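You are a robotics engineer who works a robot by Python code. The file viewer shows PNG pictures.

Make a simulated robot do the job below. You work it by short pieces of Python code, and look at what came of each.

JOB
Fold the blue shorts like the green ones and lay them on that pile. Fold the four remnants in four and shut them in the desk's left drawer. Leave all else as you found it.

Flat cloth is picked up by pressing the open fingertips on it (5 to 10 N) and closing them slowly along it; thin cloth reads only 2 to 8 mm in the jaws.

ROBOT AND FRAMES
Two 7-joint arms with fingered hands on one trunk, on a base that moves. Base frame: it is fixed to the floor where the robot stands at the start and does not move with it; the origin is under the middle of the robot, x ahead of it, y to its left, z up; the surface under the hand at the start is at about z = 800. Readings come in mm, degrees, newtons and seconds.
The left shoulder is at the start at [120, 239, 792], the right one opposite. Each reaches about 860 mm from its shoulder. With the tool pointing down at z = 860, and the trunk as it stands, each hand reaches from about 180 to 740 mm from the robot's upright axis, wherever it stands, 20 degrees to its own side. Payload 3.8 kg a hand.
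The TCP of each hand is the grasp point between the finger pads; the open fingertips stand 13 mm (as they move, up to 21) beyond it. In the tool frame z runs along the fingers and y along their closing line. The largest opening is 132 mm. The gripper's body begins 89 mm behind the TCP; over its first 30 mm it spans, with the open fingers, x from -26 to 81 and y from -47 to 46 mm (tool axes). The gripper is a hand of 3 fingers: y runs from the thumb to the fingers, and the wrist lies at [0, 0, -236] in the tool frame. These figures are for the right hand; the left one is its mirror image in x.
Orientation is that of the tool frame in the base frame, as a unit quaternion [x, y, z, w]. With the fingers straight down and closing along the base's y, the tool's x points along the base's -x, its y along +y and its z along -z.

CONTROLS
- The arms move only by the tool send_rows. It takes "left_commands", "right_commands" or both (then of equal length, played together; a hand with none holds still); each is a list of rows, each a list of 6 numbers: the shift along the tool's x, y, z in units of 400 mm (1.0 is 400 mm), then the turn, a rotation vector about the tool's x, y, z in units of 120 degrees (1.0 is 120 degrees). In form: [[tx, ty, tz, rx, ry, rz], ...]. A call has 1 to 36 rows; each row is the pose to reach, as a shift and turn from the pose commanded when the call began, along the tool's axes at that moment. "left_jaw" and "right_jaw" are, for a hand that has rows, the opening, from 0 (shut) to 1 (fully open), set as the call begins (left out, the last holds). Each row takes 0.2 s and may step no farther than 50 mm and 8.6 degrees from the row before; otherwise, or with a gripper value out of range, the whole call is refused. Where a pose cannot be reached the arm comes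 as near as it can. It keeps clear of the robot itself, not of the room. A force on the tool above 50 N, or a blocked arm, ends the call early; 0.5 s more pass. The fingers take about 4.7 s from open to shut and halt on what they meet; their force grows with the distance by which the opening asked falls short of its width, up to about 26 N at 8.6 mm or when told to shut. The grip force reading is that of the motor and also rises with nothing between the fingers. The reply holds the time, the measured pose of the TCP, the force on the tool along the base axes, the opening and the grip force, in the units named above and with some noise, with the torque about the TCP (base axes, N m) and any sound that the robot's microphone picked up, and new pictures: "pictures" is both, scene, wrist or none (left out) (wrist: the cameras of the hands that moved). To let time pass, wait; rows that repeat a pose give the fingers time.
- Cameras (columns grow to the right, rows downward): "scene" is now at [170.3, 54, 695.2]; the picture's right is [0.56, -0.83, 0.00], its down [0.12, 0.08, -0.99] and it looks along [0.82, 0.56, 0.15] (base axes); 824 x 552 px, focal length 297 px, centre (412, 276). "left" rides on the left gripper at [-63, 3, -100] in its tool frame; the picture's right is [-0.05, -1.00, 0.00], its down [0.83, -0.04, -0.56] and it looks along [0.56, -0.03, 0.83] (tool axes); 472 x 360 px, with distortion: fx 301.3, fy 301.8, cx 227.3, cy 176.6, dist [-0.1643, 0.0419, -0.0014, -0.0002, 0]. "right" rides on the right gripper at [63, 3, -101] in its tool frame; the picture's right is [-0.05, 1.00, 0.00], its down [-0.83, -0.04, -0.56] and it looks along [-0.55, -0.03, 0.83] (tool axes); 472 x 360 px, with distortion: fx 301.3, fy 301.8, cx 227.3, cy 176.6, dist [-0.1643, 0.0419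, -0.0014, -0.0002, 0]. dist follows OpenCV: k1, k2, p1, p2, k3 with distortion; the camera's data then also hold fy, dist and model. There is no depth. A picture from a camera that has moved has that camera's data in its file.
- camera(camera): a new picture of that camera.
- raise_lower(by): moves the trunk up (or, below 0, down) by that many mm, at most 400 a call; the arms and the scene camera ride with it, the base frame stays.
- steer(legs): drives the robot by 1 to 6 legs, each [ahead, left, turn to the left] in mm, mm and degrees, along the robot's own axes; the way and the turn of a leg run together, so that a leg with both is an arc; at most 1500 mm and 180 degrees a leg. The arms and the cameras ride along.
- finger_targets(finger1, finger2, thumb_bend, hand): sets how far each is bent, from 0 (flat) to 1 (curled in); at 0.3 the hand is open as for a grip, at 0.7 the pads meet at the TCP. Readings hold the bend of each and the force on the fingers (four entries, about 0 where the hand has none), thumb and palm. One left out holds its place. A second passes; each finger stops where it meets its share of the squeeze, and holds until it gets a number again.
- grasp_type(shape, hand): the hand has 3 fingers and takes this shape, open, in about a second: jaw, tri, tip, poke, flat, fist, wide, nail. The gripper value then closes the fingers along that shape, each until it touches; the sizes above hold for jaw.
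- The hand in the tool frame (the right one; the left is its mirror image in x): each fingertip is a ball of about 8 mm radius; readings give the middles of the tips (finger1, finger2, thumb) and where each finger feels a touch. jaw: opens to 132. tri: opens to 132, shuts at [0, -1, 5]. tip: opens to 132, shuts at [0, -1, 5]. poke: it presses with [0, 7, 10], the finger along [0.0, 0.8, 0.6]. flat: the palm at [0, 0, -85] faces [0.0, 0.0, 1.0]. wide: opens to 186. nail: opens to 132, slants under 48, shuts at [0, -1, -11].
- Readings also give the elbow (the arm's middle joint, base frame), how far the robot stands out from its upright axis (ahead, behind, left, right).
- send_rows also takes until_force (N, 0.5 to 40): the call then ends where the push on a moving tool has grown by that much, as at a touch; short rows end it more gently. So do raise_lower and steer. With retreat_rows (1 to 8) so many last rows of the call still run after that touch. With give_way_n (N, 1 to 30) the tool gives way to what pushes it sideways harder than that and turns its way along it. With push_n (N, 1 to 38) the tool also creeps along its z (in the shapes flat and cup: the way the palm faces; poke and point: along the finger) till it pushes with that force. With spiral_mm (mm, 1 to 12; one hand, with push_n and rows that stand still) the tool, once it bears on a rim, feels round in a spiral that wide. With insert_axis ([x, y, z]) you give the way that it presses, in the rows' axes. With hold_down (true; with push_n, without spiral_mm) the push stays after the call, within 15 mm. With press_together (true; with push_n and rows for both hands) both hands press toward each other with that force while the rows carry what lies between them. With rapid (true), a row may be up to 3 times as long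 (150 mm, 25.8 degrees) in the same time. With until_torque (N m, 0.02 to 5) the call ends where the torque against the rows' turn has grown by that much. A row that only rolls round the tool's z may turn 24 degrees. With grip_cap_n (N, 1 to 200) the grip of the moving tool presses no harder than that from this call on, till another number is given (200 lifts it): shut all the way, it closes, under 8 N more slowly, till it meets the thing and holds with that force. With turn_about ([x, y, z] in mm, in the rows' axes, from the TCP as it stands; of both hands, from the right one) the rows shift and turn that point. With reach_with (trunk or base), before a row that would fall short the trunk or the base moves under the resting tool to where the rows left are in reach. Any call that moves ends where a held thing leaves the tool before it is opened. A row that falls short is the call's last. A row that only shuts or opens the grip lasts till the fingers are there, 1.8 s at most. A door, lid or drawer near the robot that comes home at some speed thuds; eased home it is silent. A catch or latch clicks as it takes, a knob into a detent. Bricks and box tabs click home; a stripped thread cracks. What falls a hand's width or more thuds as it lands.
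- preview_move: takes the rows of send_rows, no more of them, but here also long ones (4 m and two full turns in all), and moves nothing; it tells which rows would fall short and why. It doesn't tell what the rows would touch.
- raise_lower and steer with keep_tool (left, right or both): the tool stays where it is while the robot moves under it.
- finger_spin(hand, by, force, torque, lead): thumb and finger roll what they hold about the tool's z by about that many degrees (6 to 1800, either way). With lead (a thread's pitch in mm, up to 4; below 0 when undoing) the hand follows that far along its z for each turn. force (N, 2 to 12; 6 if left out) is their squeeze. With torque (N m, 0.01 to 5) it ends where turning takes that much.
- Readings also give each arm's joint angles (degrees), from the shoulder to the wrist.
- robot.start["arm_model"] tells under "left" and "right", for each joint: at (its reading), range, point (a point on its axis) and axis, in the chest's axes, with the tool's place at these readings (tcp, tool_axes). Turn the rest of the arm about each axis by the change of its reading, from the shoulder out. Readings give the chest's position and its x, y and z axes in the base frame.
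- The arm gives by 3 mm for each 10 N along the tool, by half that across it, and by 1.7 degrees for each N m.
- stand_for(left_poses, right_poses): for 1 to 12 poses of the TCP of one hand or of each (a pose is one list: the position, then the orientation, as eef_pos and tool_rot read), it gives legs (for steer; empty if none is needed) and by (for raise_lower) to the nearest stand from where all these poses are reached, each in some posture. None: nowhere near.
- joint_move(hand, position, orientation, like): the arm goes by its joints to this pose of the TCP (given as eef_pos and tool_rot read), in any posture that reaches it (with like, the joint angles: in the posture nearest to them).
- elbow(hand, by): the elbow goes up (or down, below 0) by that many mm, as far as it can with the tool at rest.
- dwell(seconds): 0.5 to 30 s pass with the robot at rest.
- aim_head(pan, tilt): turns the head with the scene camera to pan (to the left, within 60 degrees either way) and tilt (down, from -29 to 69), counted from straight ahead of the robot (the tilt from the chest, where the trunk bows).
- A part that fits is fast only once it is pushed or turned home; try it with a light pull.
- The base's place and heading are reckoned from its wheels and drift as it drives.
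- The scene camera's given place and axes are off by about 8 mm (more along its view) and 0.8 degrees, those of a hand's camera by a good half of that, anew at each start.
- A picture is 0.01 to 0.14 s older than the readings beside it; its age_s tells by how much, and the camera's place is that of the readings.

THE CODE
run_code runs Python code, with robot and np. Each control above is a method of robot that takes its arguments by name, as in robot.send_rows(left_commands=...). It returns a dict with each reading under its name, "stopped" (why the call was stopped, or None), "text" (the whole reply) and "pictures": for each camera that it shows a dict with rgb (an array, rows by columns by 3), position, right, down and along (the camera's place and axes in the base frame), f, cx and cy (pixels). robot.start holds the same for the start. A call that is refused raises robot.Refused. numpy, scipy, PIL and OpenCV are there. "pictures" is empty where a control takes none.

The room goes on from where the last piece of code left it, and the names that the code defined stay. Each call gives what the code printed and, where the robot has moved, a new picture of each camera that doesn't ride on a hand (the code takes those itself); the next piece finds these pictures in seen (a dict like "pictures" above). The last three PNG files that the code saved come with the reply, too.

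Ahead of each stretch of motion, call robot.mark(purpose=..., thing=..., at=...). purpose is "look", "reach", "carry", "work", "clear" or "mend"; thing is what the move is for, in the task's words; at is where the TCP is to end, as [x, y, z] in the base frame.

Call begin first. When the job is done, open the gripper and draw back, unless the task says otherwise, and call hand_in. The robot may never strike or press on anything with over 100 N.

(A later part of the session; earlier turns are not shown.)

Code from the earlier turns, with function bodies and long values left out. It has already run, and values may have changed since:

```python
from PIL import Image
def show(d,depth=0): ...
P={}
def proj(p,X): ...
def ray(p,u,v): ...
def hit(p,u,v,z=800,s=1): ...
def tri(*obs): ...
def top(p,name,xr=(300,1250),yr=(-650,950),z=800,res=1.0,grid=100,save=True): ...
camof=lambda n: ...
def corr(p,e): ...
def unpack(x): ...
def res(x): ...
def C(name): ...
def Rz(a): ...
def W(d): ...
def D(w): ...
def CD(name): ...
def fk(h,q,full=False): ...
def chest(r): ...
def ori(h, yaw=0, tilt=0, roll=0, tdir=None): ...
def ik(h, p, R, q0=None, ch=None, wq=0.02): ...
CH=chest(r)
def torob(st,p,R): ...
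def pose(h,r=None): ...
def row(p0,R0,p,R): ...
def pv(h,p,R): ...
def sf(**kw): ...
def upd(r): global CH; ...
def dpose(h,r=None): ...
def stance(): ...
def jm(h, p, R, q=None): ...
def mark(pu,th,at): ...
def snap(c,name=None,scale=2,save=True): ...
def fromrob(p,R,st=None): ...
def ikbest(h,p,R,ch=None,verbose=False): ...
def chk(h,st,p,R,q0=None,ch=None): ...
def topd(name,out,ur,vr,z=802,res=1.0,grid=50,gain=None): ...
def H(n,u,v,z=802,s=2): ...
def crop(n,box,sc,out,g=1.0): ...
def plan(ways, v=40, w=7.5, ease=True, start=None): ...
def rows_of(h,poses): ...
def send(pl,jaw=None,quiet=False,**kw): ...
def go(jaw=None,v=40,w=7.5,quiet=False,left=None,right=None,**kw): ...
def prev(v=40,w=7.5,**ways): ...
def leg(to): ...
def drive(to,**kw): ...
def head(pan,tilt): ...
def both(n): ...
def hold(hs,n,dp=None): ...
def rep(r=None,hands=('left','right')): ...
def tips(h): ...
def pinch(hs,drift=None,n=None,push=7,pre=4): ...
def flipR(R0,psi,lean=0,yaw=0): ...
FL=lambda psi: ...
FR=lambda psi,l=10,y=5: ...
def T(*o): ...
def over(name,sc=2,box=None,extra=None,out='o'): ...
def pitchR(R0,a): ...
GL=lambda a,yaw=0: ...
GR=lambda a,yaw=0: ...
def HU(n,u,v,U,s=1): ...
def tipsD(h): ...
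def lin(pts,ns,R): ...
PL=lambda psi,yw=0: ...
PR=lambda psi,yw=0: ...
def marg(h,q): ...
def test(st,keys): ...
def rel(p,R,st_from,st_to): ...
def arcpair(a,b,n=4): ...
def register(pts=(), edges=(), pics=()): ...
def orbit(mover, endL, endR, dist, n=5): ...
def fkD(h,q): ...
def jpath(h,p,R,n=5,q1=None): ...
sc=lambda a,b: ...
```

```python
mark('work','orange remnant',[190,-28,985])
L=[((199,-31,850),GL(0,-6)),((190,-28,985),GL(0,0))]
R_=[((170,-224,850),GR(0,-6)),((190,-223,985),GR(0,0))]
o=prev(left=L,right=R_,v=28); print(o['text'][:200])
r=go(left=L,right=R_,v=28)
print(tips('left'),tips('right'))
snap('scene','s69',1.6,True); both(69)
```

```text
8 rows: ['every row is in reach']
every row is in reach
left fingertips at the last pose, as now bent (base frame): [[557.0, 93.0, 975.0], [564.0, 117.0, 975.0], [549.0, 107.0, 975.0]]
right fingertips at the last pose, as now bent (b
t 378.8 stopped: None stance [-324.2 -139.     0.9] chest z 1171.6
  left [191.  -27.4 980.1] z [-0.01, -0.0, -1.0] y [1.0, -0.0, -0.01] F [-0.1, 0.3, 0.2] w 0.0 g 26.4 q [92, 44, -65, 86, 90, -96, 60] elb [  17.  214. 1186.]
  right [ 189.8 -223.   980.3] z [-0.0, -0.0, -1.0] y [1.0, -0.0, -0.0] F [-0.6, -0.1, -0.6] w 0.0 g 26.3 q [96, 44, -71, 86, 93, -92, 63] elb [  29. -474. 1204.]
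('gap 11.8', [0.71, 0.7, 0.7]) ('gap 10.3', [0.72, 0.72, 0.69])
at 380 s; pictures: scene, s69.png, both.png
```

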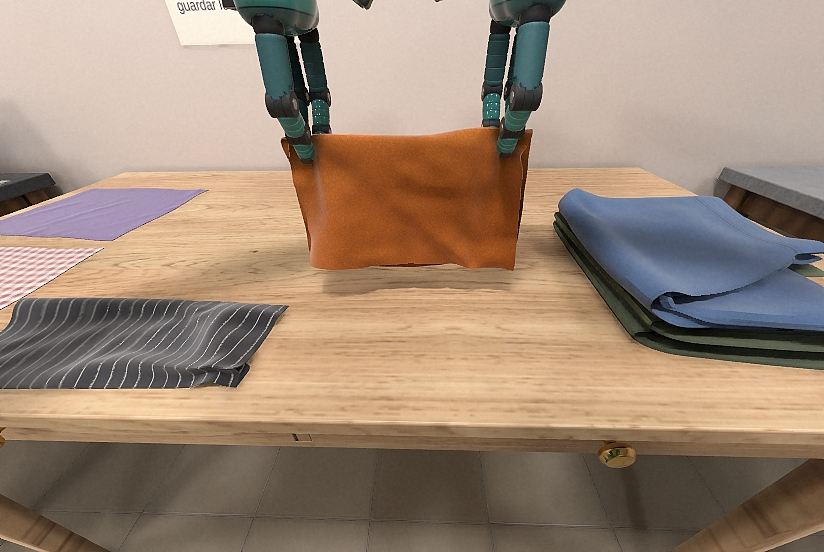

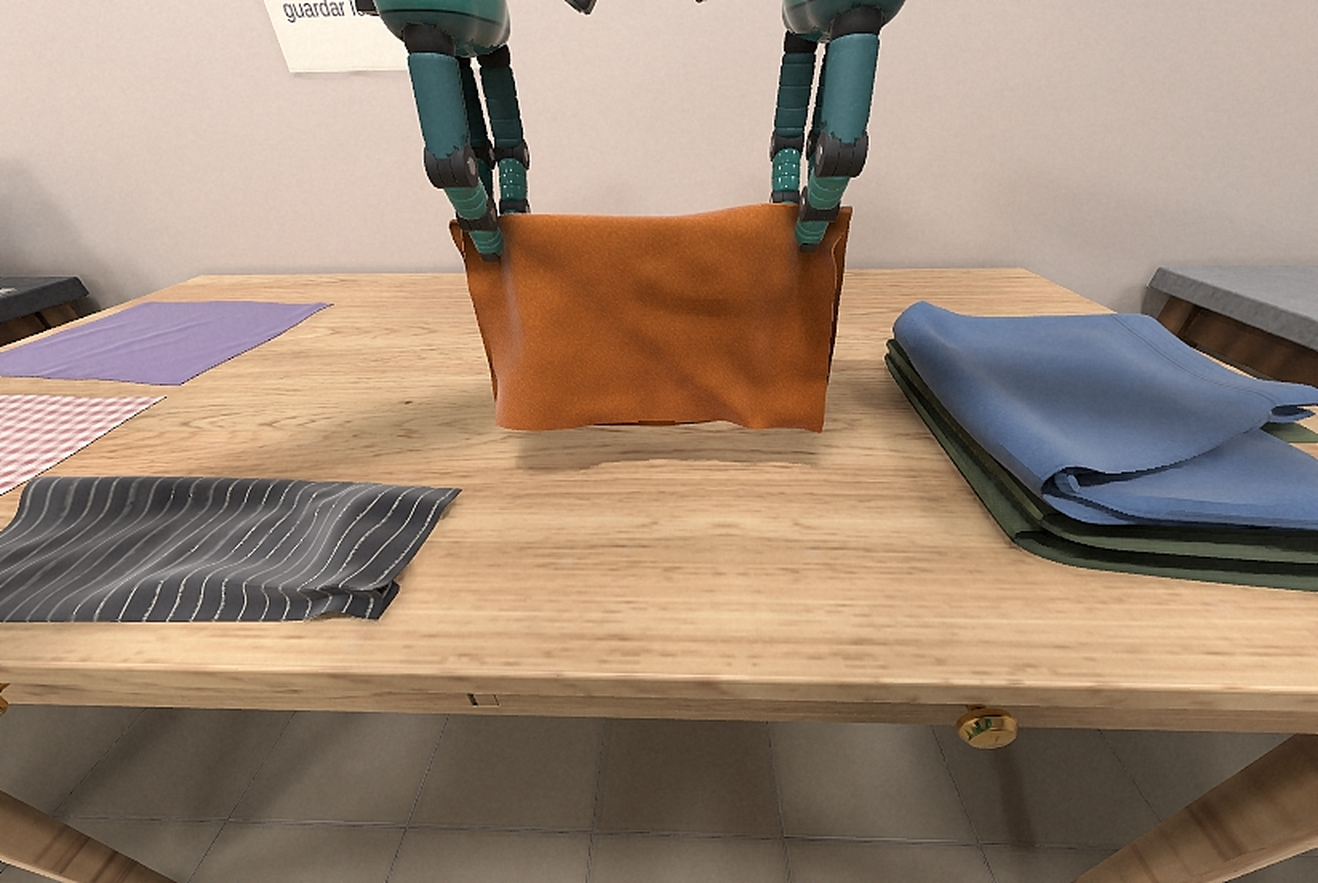

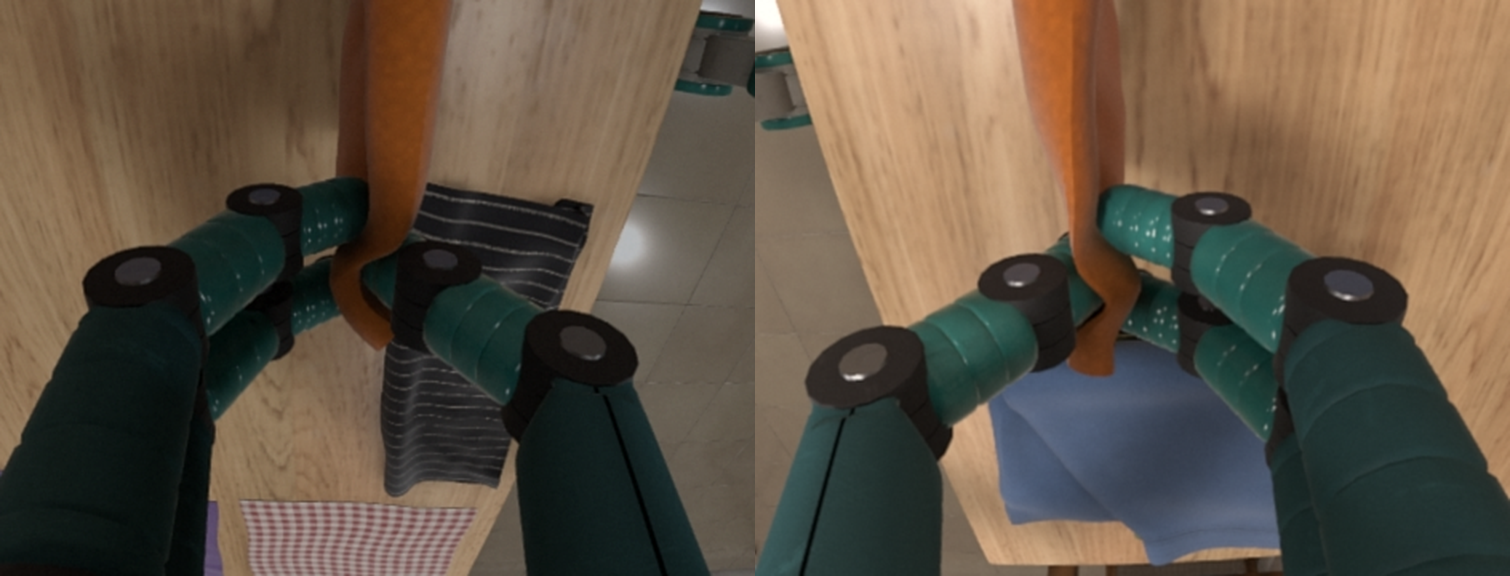

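```python
for px,py in [(500,429),(660,424),(822,432),(520,214),(780,204)]:
    print(HU('s69',px,py,190,1.6))
def laypath(G,v,u0,z0,zend=824,hang=150,yaw=0):
    # u0: touch-down; z0: TCP height at touch-down
    return [((u0,v,z0),G(4,yaw)),((u0-30,v,z0-22),G(10,yaw)),((u0-85,v,z0-75),G(22,yaw)),((u0-130,v,zend+16),G(32,yaw)),((u0-148,v,zend),G(36,yaw))]
L=laypath(GL,-28,200,952); R_=laypath(GR,-223,200,952)
o=prev(left=L,right=R_,v=25); print(o['text'][:100])
```

```text
[190.    3.2 833.2]
[ 190.  -126.5  837.5]
[ 190.  -256.1  829.4]
[190.  -42.8 991.9]
[ 190.  -201.3  995.3]
11 rows: ['every row is in reach']
every row is in reach
left fingertips at the last pose, as now bent (base frame): [[422.0, 115.0, 82
at 383 s; pictures: scene
```

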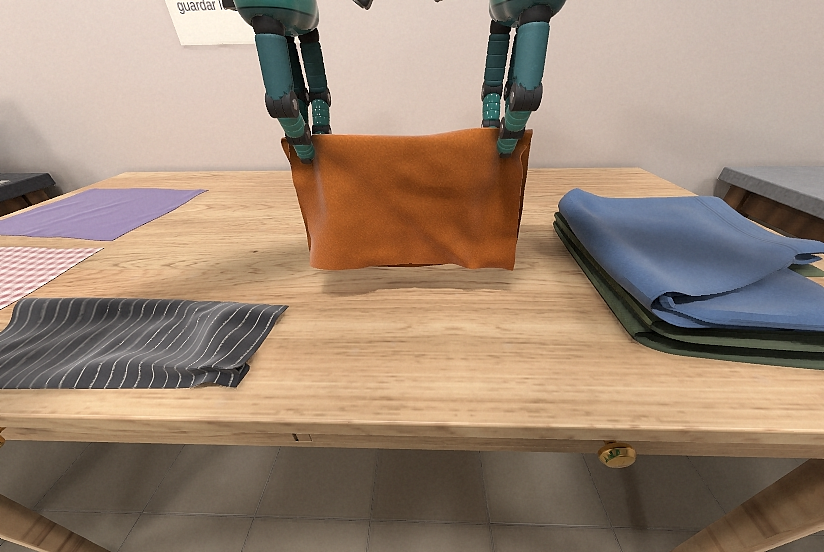

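```python
mark('carry','orange remnant',[45,-28,824])
def lp(G,v): return [((186,v,952),G(4)),((158,v,925),G(10)),((103,v,872),G(22)),((60,v,838),G(32)),((43,v,824),G(36))]
r=go(left=lp(GL,-28),right=lp(GR,-223),v=22)
snap('scene','s70',1.6,True); both(70)
```

```text
t 385.6 stopped: None stance [-324.2 -139.     0.9] chest z 1172.1
  left [ 42.8 -28.7 823.6] z [0.59, 0.0, -0.81] y [0.81, 0.0, 0.59] F [-0.1, 0.3, 0.6] w 0.0 g 25.5 q [68, 46, -88, 137, 21, -96, 107] elb [ -32.  260. 1059.]
  right [  43.  -223.8  823.3] z [0.59, -0.0, -0.81] y [0.81, 0.0, 0.59] F [-1.0, -0.8, -0.7] w 0.0 g 26.2 q [76, 42, -95, 135, 24, -96, 116] elb [   4. -497. 1083.]
at 387 s; pictures: scene, s70.png, both.png
```

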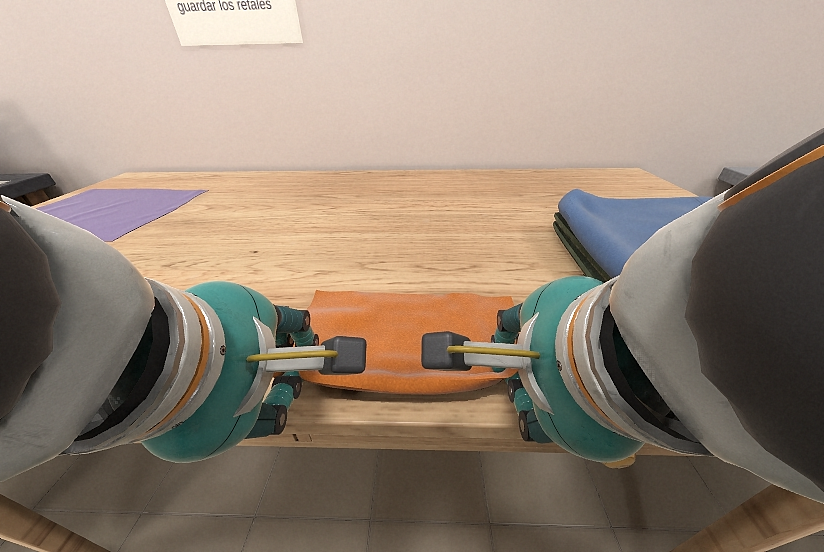

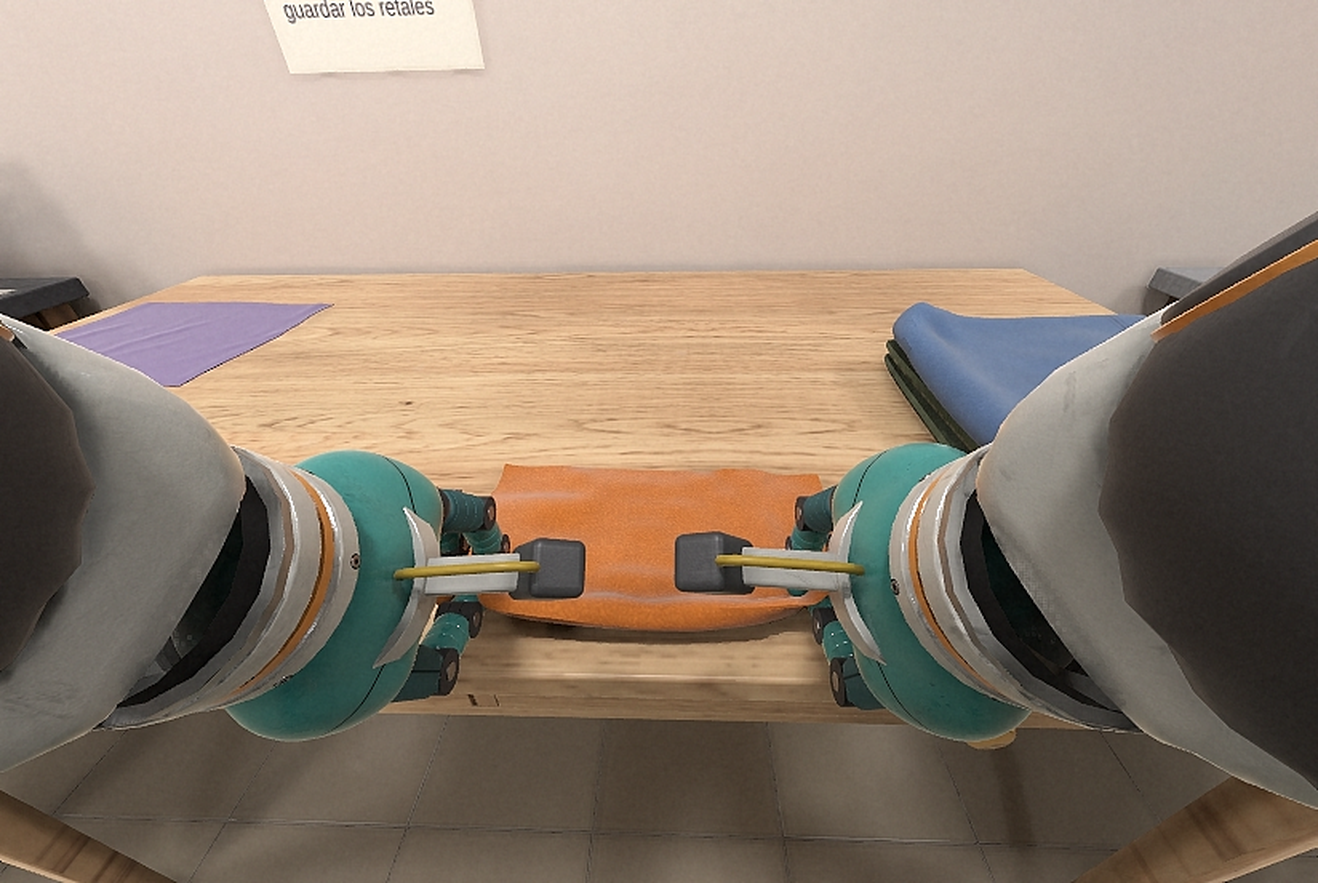

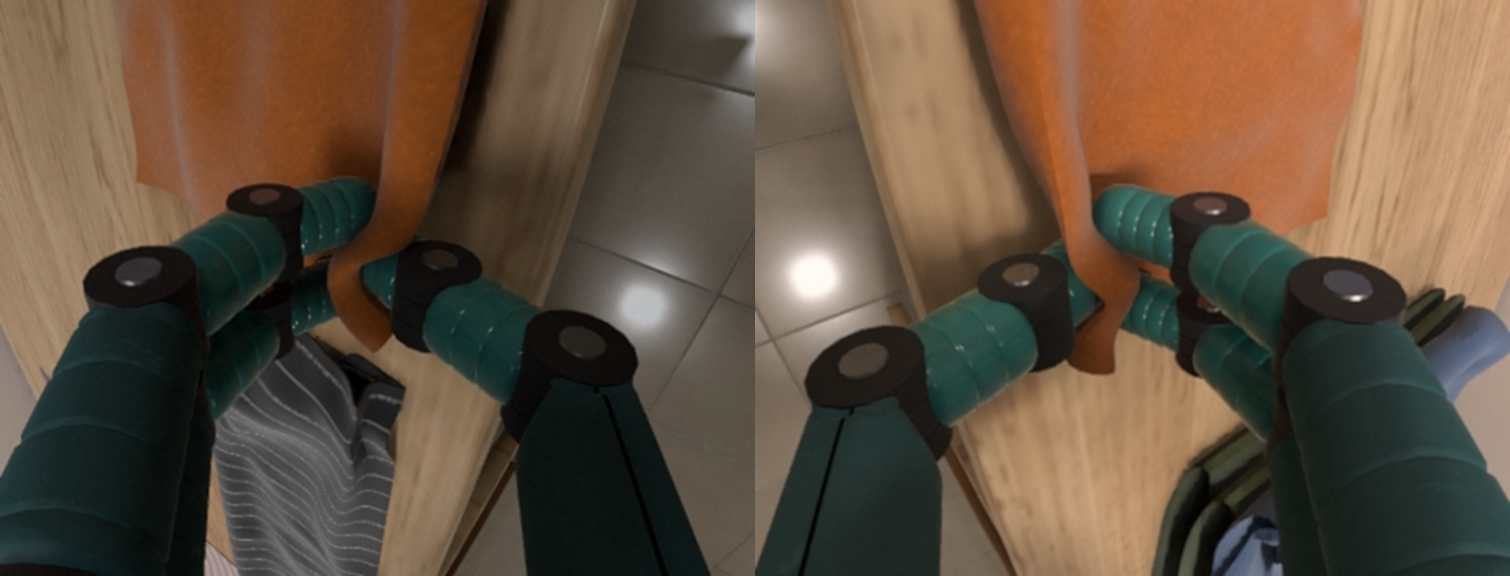

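```python
mark('clear','orange remnant',[40,-10,900])
pl={'left':lin([(43,-28,824),(42,-28,829)],[4],GL(36)),'right':lin([(43,-223,824),(42,-223,829)],[4],GR(36))}
r=send(pl,jaw=dict(left=26,right=26),quiet=True)
r=go(left=[((24,-28,846),GL(36)),((30,-4,900),GL(18)),((60,0,925),GL(0))],right=[((24,-223,846),GR(36)),((30,-260,900),GR(18)),((60,-274,925),GR(0))],jaw=dict(left=56,right=56),v=30)
snap('scene','s71',1.6,True); both(71)
print(r['text'])
```

```text
t 390.3 stopped: None stance [-324.2 -139.     0.9] chest z 1171.4
  left [ 59.9  -0.6 924.7] z [-0.0, 0.0, -1.0] y [1.0, 0.0, -0.0] F [-0.4, 0.4, -0.2] w 55.8 g 0.0 q [82, 56, -65, 120, 86, -92, 80] elb [ -23.  286. 1156.]
  right [  59.4 -274.6  924.9] z [-0.01, 0.0, -1.0] y [1.0, -0.0, -0.01] F [-0.7, 0.1, -0.4] w 55.1 g 0.0 q [87, 60, -73, 122, 89, -85, 81] elb [ -15. -563. 1188.]
time: 390.3
left_eef_pos: [429.0, 154.6, 924.7]
left_tool_rot: [0.764, 0.645, 0.001, -0.002]
left_force: [-0.4, 0.4, -0.2]
left_moment: [-0.06, -0.06, -0.01]
left_gripper_width: 55.8
left_finger_force: 0.0
left_shape: jaw
left_bend: [0.53, 0.53, 0.53]
left_finger forces: [0.0, 0.1, 0.1, 0.0, 0.1, 0.0]
left_fingertips: [[-11.4, 36.0, 4.8], [12.5, 34.4, 5.0], [-0.2, -37.0, 4.1]]
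left_joint angles: [81.5, 56.2, -65.2, 120.0, 86.1, -91.5, 79.5]
left_elbow: [396.0, 451.1, 1156.0]
right_eef_pos: [382.4, -115.4, 924.9]
right_tool_rot: [0.765, 0.644, -0.001, -0.003]
right_force: [-0.7, 0.1, -0.4]
right_moment: [-0.03, -0.11, -0.01]
right_gripper_width: 55.1
right_finger_force: 0.0
right_shape: jaw
right_bend: [0.53, 0.53, 0.53]
right_finger forces: [0.1, 0.0, 0.1, 0.0, 0.0, 0.0]
right_fingertips: [[12.5, 36.0, 5.2], [-11.8, 35.8, 5.0], [-0.2, -37.4, 3.9]]
right_joint angles: [87.3, 60.3, -73.1, 121.6, 89.0, -84.9, 80.9]
right_elbow: [260.1, -387.0, 1188.0]
left joints allow a turn about the tool's z of: [250.0, -90.0]
right joints allow a turn about the tool's z of: [90.0, -250.0]
trunk travel left (down, up): [-467.0, 14.0]
robot x, y, heading: [27.1, 82.9, -8.8]
stands out: [450.0, 280.0, 480.0, 490.0]
chest position: [25.8, 83.6, 1171.4]
chest axes: [[0.9698, -0.1509, -0.1918], [0.1537, 0.9881, 0.0], [0.1895, -0.0294, 0.9814]]
head pan, tilt: [0.0, 35.0]
at 390 s; pictures: scene, s71.png, both.png
```

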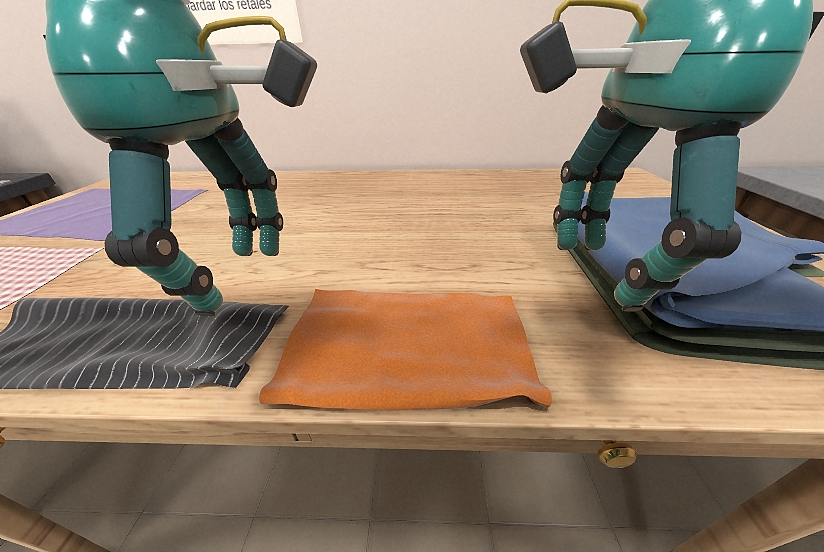

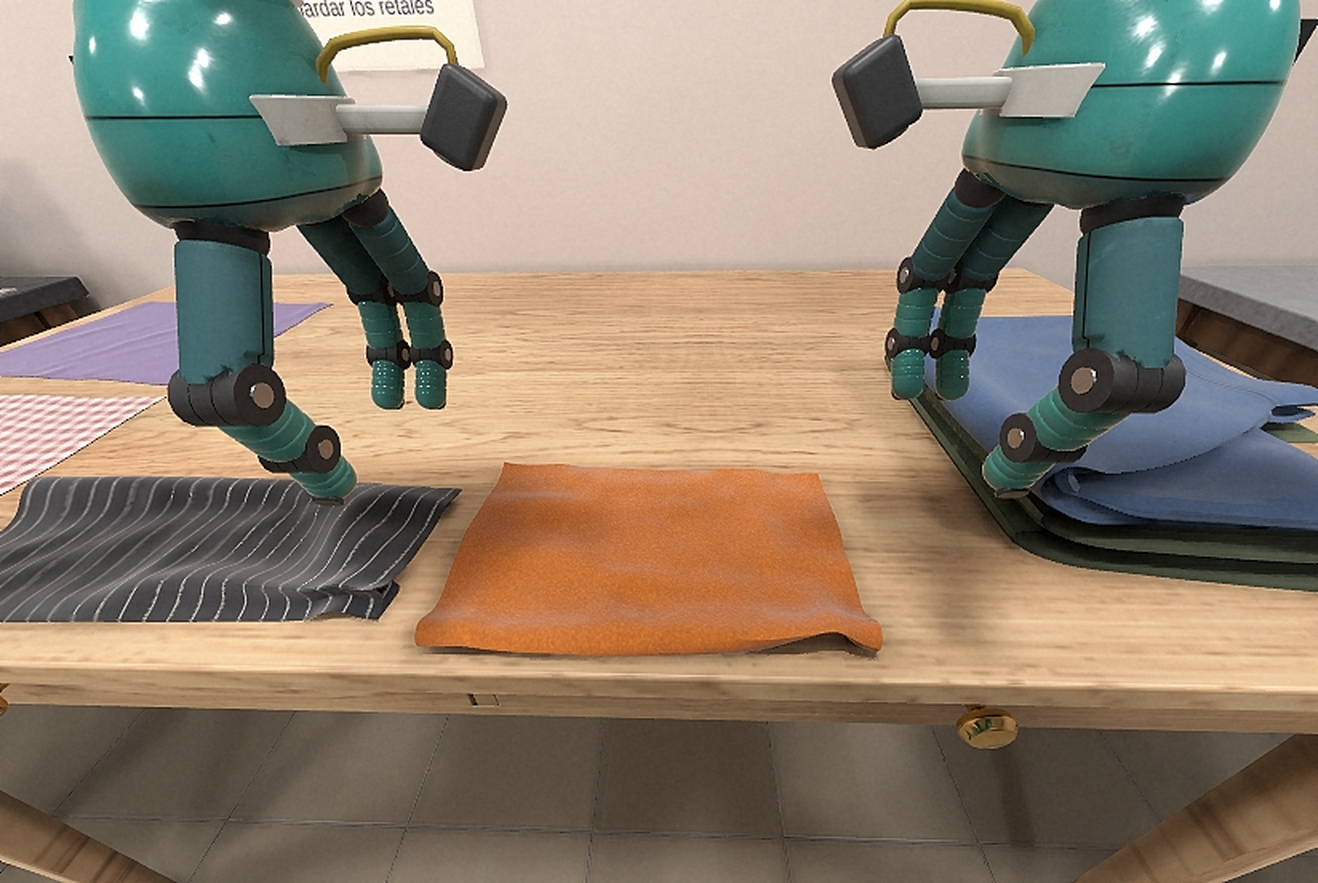

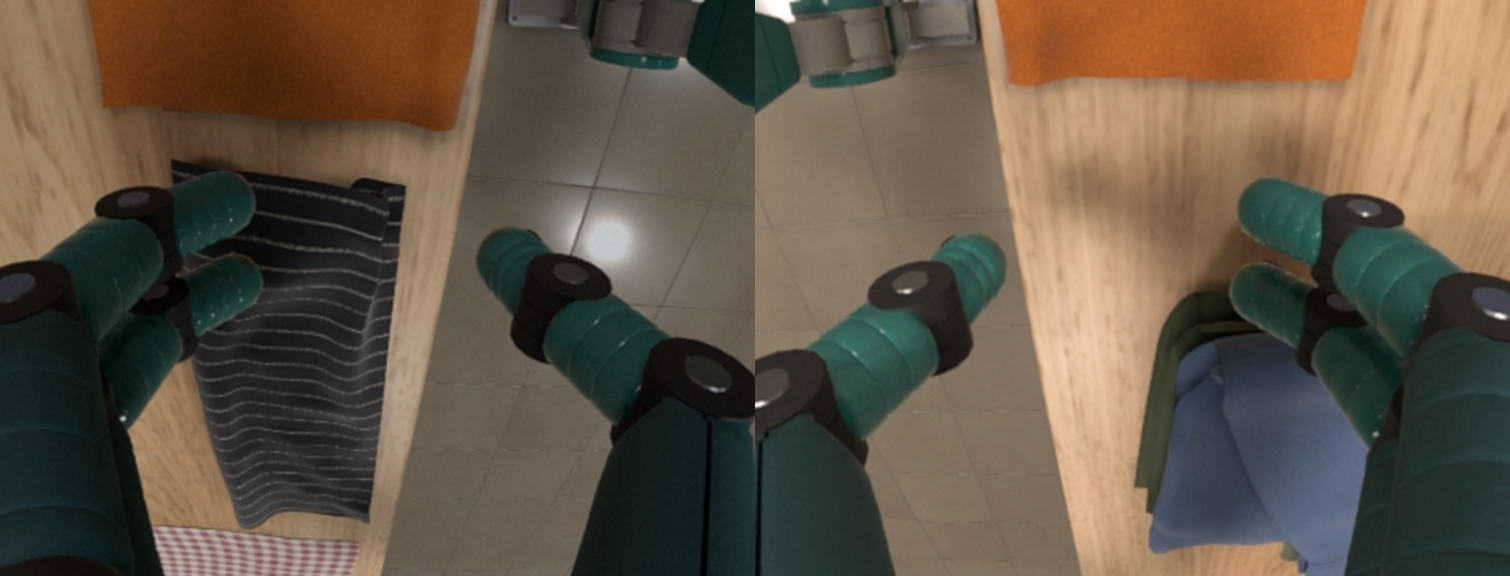

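```python
ks=[k for k in P if k.startswith('s')]
print(ks)
for k in ks:
    q=CD(k); print(k,np.round(q['position']),np.round(q['along'],2))
```

```text
['s0', 's1', 's2', 's3', 's12', 's13', 's14', 's15', 's16', 's17', 's18', 's19', 's21', 's23', 's24', 's25', 's26', 's28', 's30', 's31', 's32', 's33', 's34', 's36', 's36b', 's37', 's38', 's39', 's40', 's43', 's44', 's45', 's46', 's47', 's50', 's51', 's52', 's54', 's55', 's56', 's57', 's58', 's60', 's62', 's63', 's65', 's66', 's67', 's68', 's69', 's70', 's71']
s0 [-148. -199. 1044.] [ 0.8  0.1 -0.6]
s1 [-157. -257. 1051.] [ 0.8 -0.4 -0.5]
s2 [-168. -150. 1064.] [ 0.7  0.7 -0.4]
s3 [ -23. -147.  980.] [ 0.9 -0.1 -0.4]
s12 [-19. 250. 967.] [ 0.8  0.  -0.5]
s13 [-29. 212. 967.] [ 0.7 -0.4 -0.6]
s14 [-19. 250. 968.] [ 0.8  0.  -0.5]
s15 [-19. 250. 969.] [ 0.8  0.  -0.5]
s16 [-19. 250. 969.] [ 0.8  0.  -0.5]
s17 [-19. 250. 969.] [ 0.8  0.  -0.5]
s18 [-19. 250. 968.] [ 0.8  0.  -0.5]
s19 [-19. 250. 969.] [ 0.8  0.  -0.5]
s21 [-19. 250. 969.] [ 0.8  0.  -0.5]
s23 [-283.  230.  975.] [ 0.9  0.  -0.5]
s24 [-284.  230.  975.] [ 0.9  0.  -0.5]
s25 [-276.  230. 1057.] [ 0.9  0.  -0.5]
s26 [-275.  230. 1057.] [ 0.9  0.  -0.5]
s28 [-276.  230. 1058.] [ 0.9  0.  -0.5]
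s30 [ -54.  228. 1058.] [ 0.9  0.  -0.5]
s31 [ -54.  228. 1058.] [ 0.9  0.  -0.5]
s32 [ -68.  228. 1024.] [ 0.6  0.  -0.8]
s33 [-287.  197. 1055.] [ 0.9  0.  -0.5]
s34 [-287.  197. 1055.] [ 0.9  0.  -0.5]
s36 [ -55. -438. 1047.] [ 0.8 -0.1 -0.6]
s36b [ -55. -438. 1047.] [ 0.8 -0.1 -0.6]
s37 [ -55. -438. 1047.] [ 0.8 -0.1 -0.6]
s38 [ -55. -439. 1047.] [ 0.8 -0.1 -0.6]
s39 [ -55. -438. 1047.] [ 0.8 -0.1 -0.6]
s40 [ -55. -438. 1048.] [ 0.8 -0.1 -0.6]
s43 [ -60. -386. 1092.] [ 0.9  0.4 -0.1]
s44 [ -84.  -25. 1092.] [ 1.   0.  -0.1]
s45 [ -84.  -25. 1092.] [ 1.   0.  -0.1]
s46 [ -84.  -25. 1092.] [ 1.   0.  -0.1]
s47 [ -84.  -25. 1092.] [ 1.   0.  -0.1]
s50 [ -84.  -25. 1093.] [ 1.   0.  -0.1]
s51 [-133.  214. 1047.] [ 0.8  0.  -0.6]
s52 [-133.  214. 1047.] [ 0.8  0.  -0.6]
s54 [-133.  214. 1047.] [ 0.8  0.  -0.6]
s55 [-132.  214. 1047.] [ 0.8  0.  -0.6]
s56 [ -46. -126. 1057.] [ 0.9 -0.1 -0.5]
s57 [ -46. -126. 1057.] [ 0.9 -0.1 -0.5]
s58 [ -45. -109. 1093.] [ 1.   0.1 -0.1]
s60 [ -45. -109. 1093.] [ 1.   0.1 -0.1]
s62 [-124. -136. 1080.] [ 1.   0.  -0.2]
s63 [-128. -136. 1045.] [ 0.8  0.  -0.6]
s65 [-129. -136. 1045.] [ 0.8  0.  -0.6]
s66 [-128. -136. 1045.] [ 0.8  0.  -0.6]
s67 [-128. -136. 1045.] [ 0.8  0.  -0.6]
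s68 [-129. -136. 1046.] [ 0.8  0.  -0.6]
s69 [-128. -136. 1045.] [ 0.8  0.  -0.6]
s70 [-128. -136. 1046.] [ 0.8  0.  -0.6]
s71 [-128. -136. 1045.] [ 0.8  0.  -0.6]
at 390 s; pictures: none, as the robot has not moved
```

```python
crop('s2',(0,0,824,552),1.6,'a.png'); crop('s51',(0,0,824,552),1.6,'b.png'); crop('s43',(0,0,824,552),1.6,'c.png')
```

```text
at 390 s; pictures: a.png.png, b.png.png, c.png.png
```

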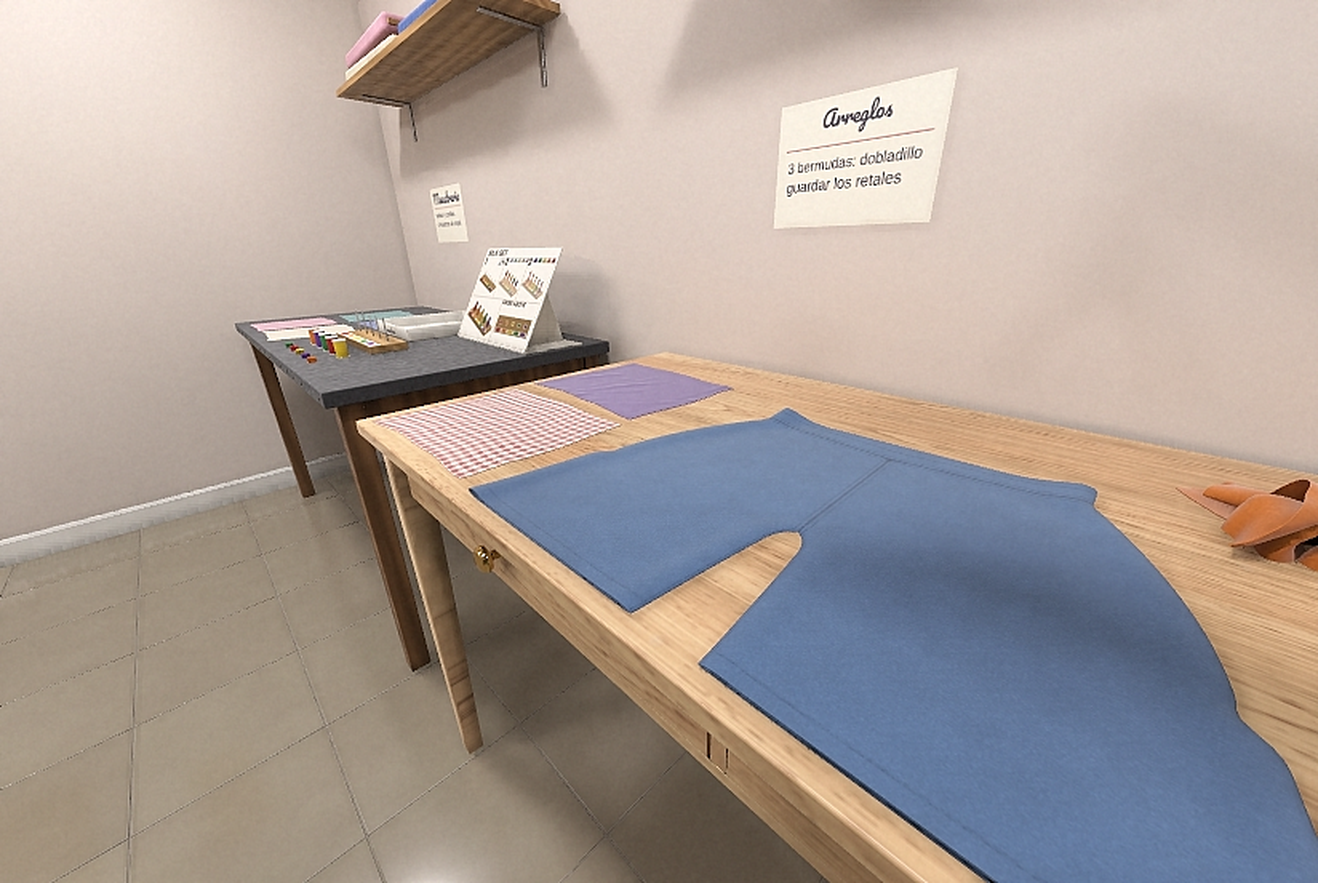

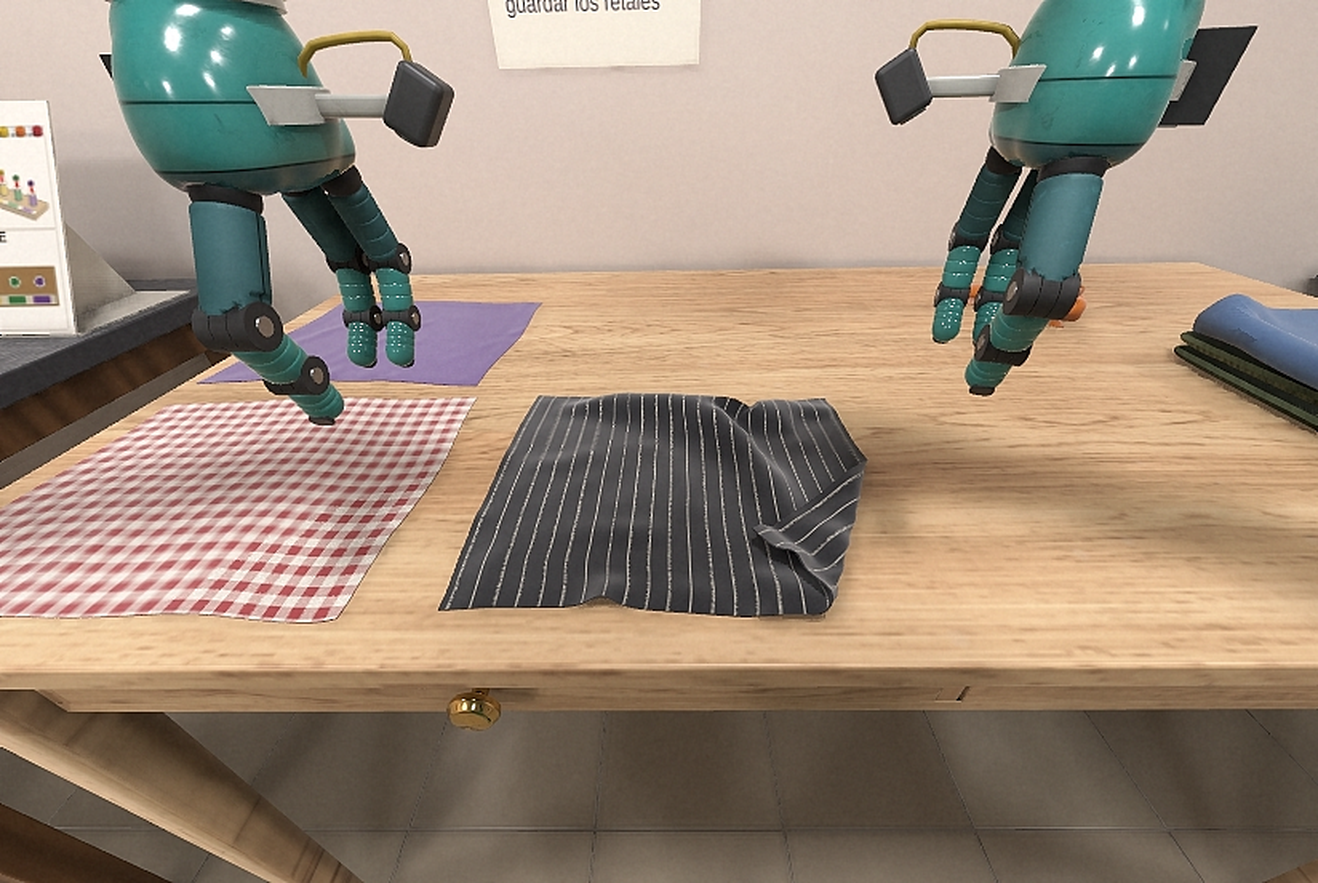

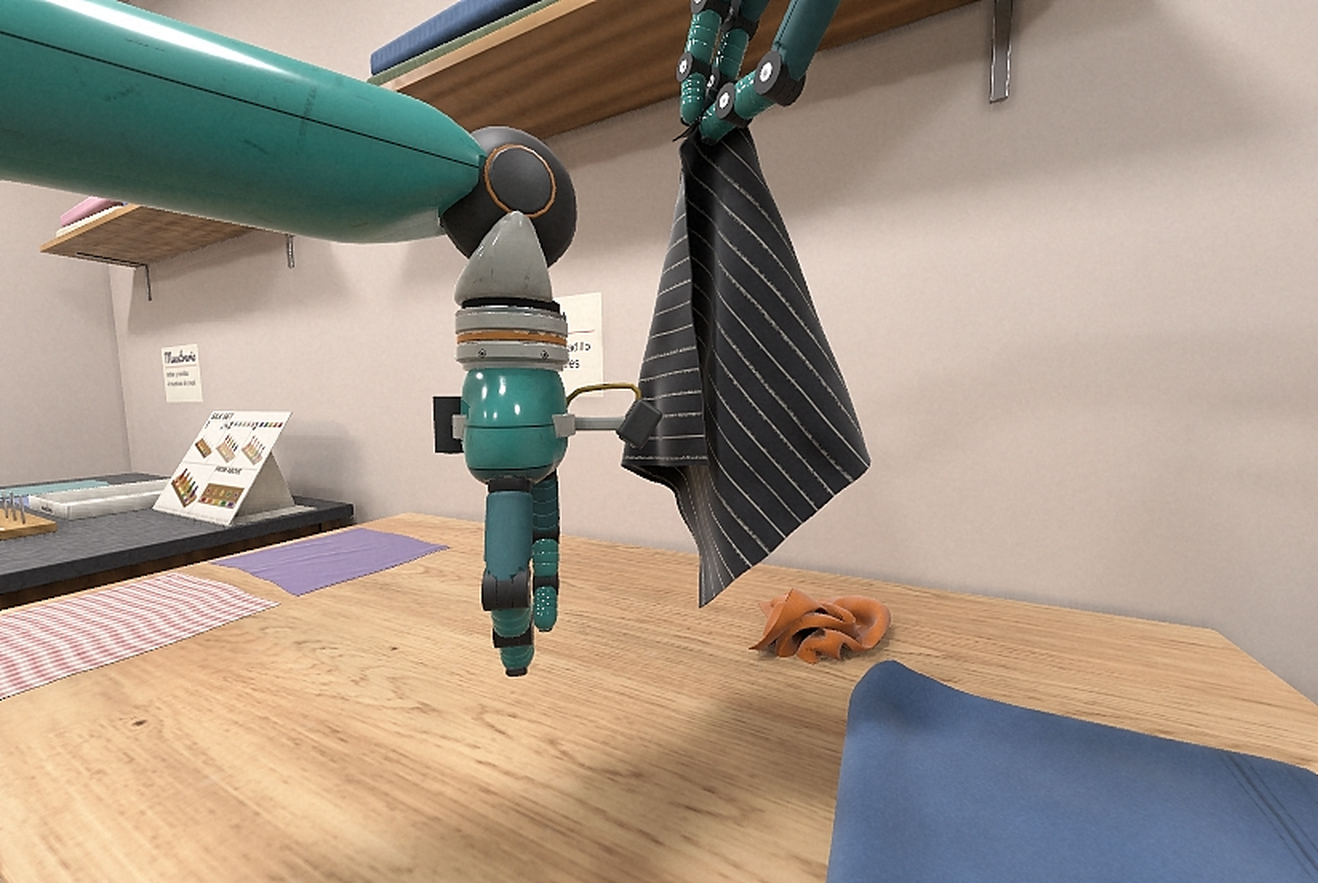

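```python
st=stance()
for z in (50,150,250,350):
    print(z,'L corner',H('l71',508,26,z,1.6)[:2]-st[:2],H('l71',575,28,z,1.6)[:2]-st[:2],'R corner',H('r71',221,43,z,1.6)[:2]-st[:2],H('r71',155,45,z,1.6)[:2]-st[:2])
print('leg foot',H('s2',472,753,0,1.6),'other leg',H('s2',416,671,0,1.6),'other table corner',H('s2',323,393,830,1.6),H('s2',323,393,860,1.6))
a=crop('l71',(280,0,472,110),4,None,1.8); b=crop('r71',(0,0,192,110),4,None,1.3)
im=Image.new('RGB',(a.width*2,a.height)); im.paste(a,(0,0)); im.paste(b,(a.width,0)); im.save('both.png')
print(CH)
```

```text
50 L corner [111.4 146.1] [-20.7 135.3] R corner [ 111.6 -155.8] [ -19.3 -145.3]
150 L corner [139.7 139.1] [ 21.1 129.4] R corner [ 140.  -147.3] [  22.6 -137.8]
250 L corner [168.  132.1] [ 62.9 123.5] R corner [ 168.5 -138.8] [  64.4 -130.4]
350 L corner [196.3 125.1] [104.7 117.6] R corner [ 196.9 -130.2] [ 106.3 -122.9]
leg foot [ 37.4 685.5   0. ] other leg [  31.7 1016.8    0. ] other table corner [-16.5 864.8 830. ] [-36.  734.6 860. ]
(array([  -1.4,    0.5, 1171.4]), array([[ 1. ,  0. ,  0.2],
       [-0. ,  1. , -0. ],
       [-0.2,  0. ,  1. ]]))
at 390 s; pictures: both.png
```

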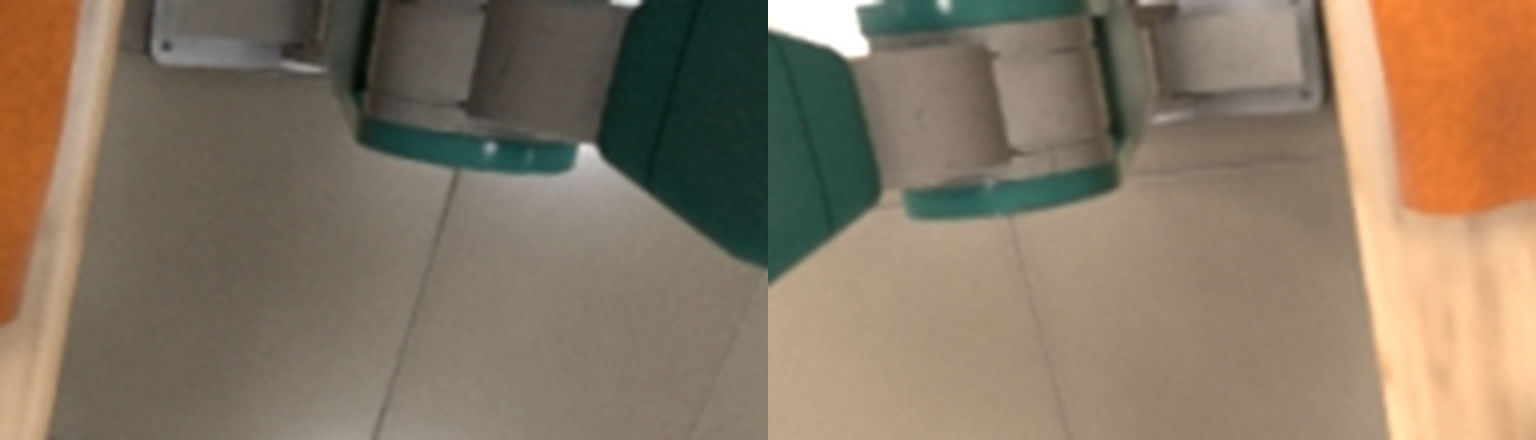

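```python
mark('reach','red check remnant',[155,700,815])
r=drive((-324,563,0))
snap('scene','s72',1.6,True); both(72)
```

```text
t 396.7 stopped: None stance [-311.4  567.4   -0.7] chest z 1171.3
  left [ 71.4 694.1 924.5] z [-0.0, 0.0, -1.0] y [1.0, -0.03, -0.0] F [0.0, 0.5, 0.2] w 55.8 g 0.0 q [81, 56, -65, 120, 86, -92, 80] elb [  -4.  982. 1156.]
  right [ 63.8 419.7 924.6] z [-0.0, -0.0, -1.0] y [1.0, -0.03, -0.0] F [-0.5, 0.0, -0.3] w 55.1 g 0.0 q [87, 60, -73, 122, 89, -85, 81] elb [ -20.  132. 1188.]
at 397 s; pictures: scene, s72.png, both.png
```

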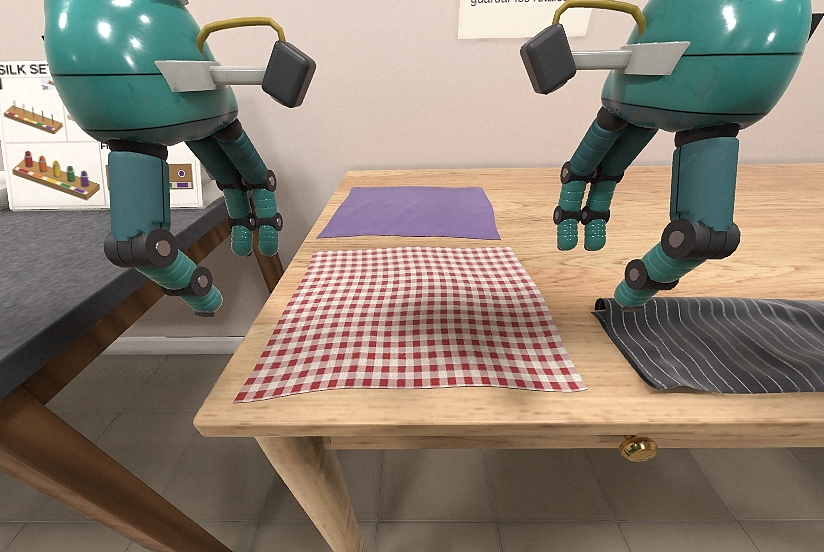

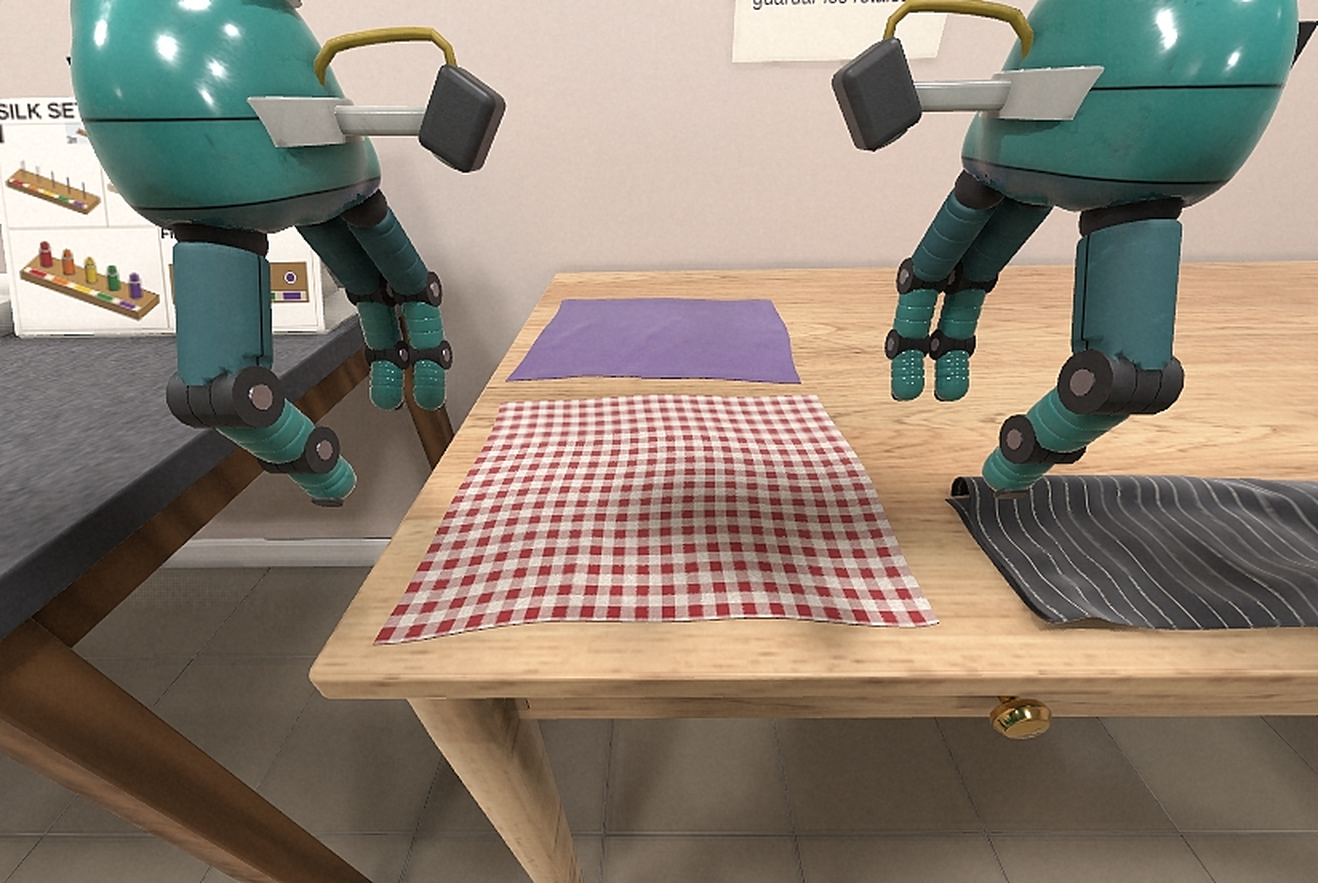

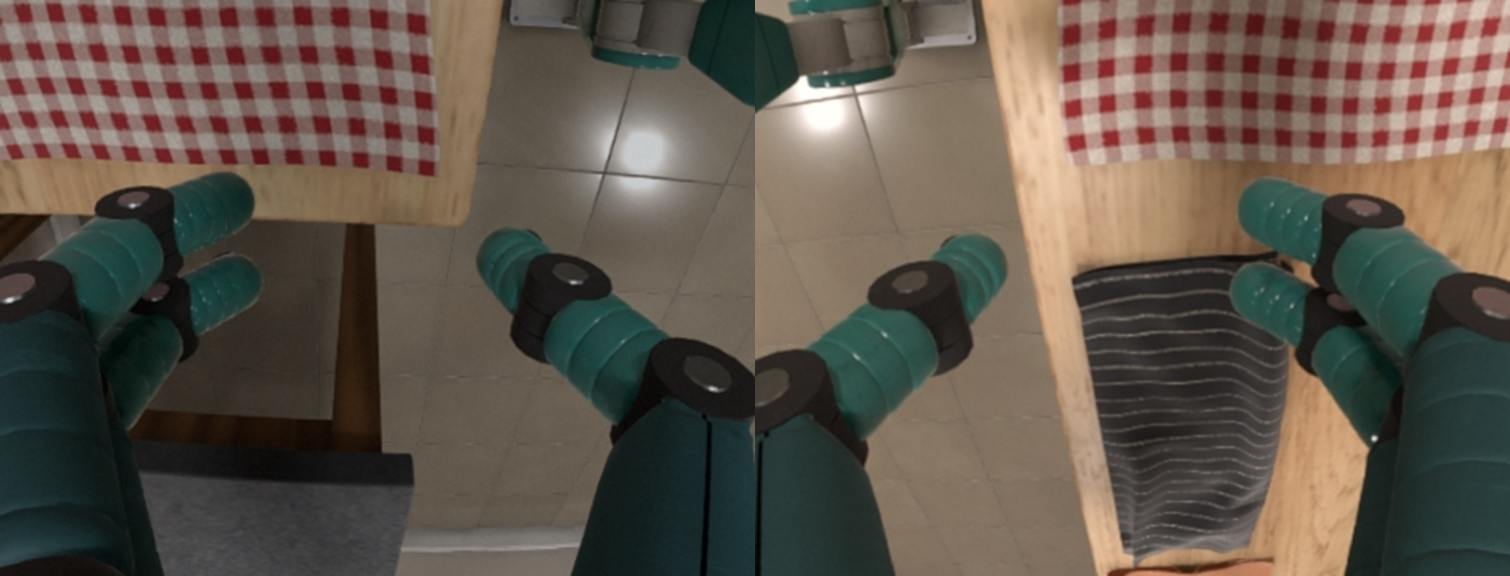

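```python
for n,(x,y) in dict(rNL=(375,644),rNR=(940,625),rFL=(501,403),rFR=(815,396),pNL=(506,381),pNR=(800,383),pFL=(564,299),pFR=(771,300),deskNL=(308,675),deskedge=(1200,676),deskFL=(556,273)).items(): print(n,H('s72',x,y,802,1.6))
print('L: NL',H('l72',435,176,802,1.6),'edge',H('l72',200,163,802,1.6),H('l72',0,158,802,1.6),'desk corner',H('l72',466,224,801,1.6),H('l72',503,0,801,1.6))
print('R: NR',H('r72',320,166,802,1.6),'edge',H('r72',560,163,802,1.6),H('r72',750,150,802,1.6))
topd('s72','t',(0,640),(330,780),802,1.0)
```

```text
rNL [ 32.7 725.5 802. ]
rNR [ 38.9 407.6 802. ]
rFL [296.6 725.  802. ]
rFR [299.7 406.8 802. ]
pNL [344.  732.1 802. ]
pNR [327.8 415.  802. ]
pFL [613.7 710.9 802. ]
pFR [592.  393.2 802. ]
deskNL [ 15.4 752.6 802. ]
deskedge [  7.4 290.  802. ]
deskFL [757.4 747.8 802. ]
L: NL [ 36.5 722.9 802. ] edge [153.8 718.3 802. ] [265.1 713.8 802. ] desk corner [ 16.9 749.6 801. ] [ 14.4 640.8 801. ]
R: NR [ 42.9 405.2 802. ] edge [159.8 398.4 802. ] [264.3 401.3 802. ]
at 397 s; pictures: t.png
```

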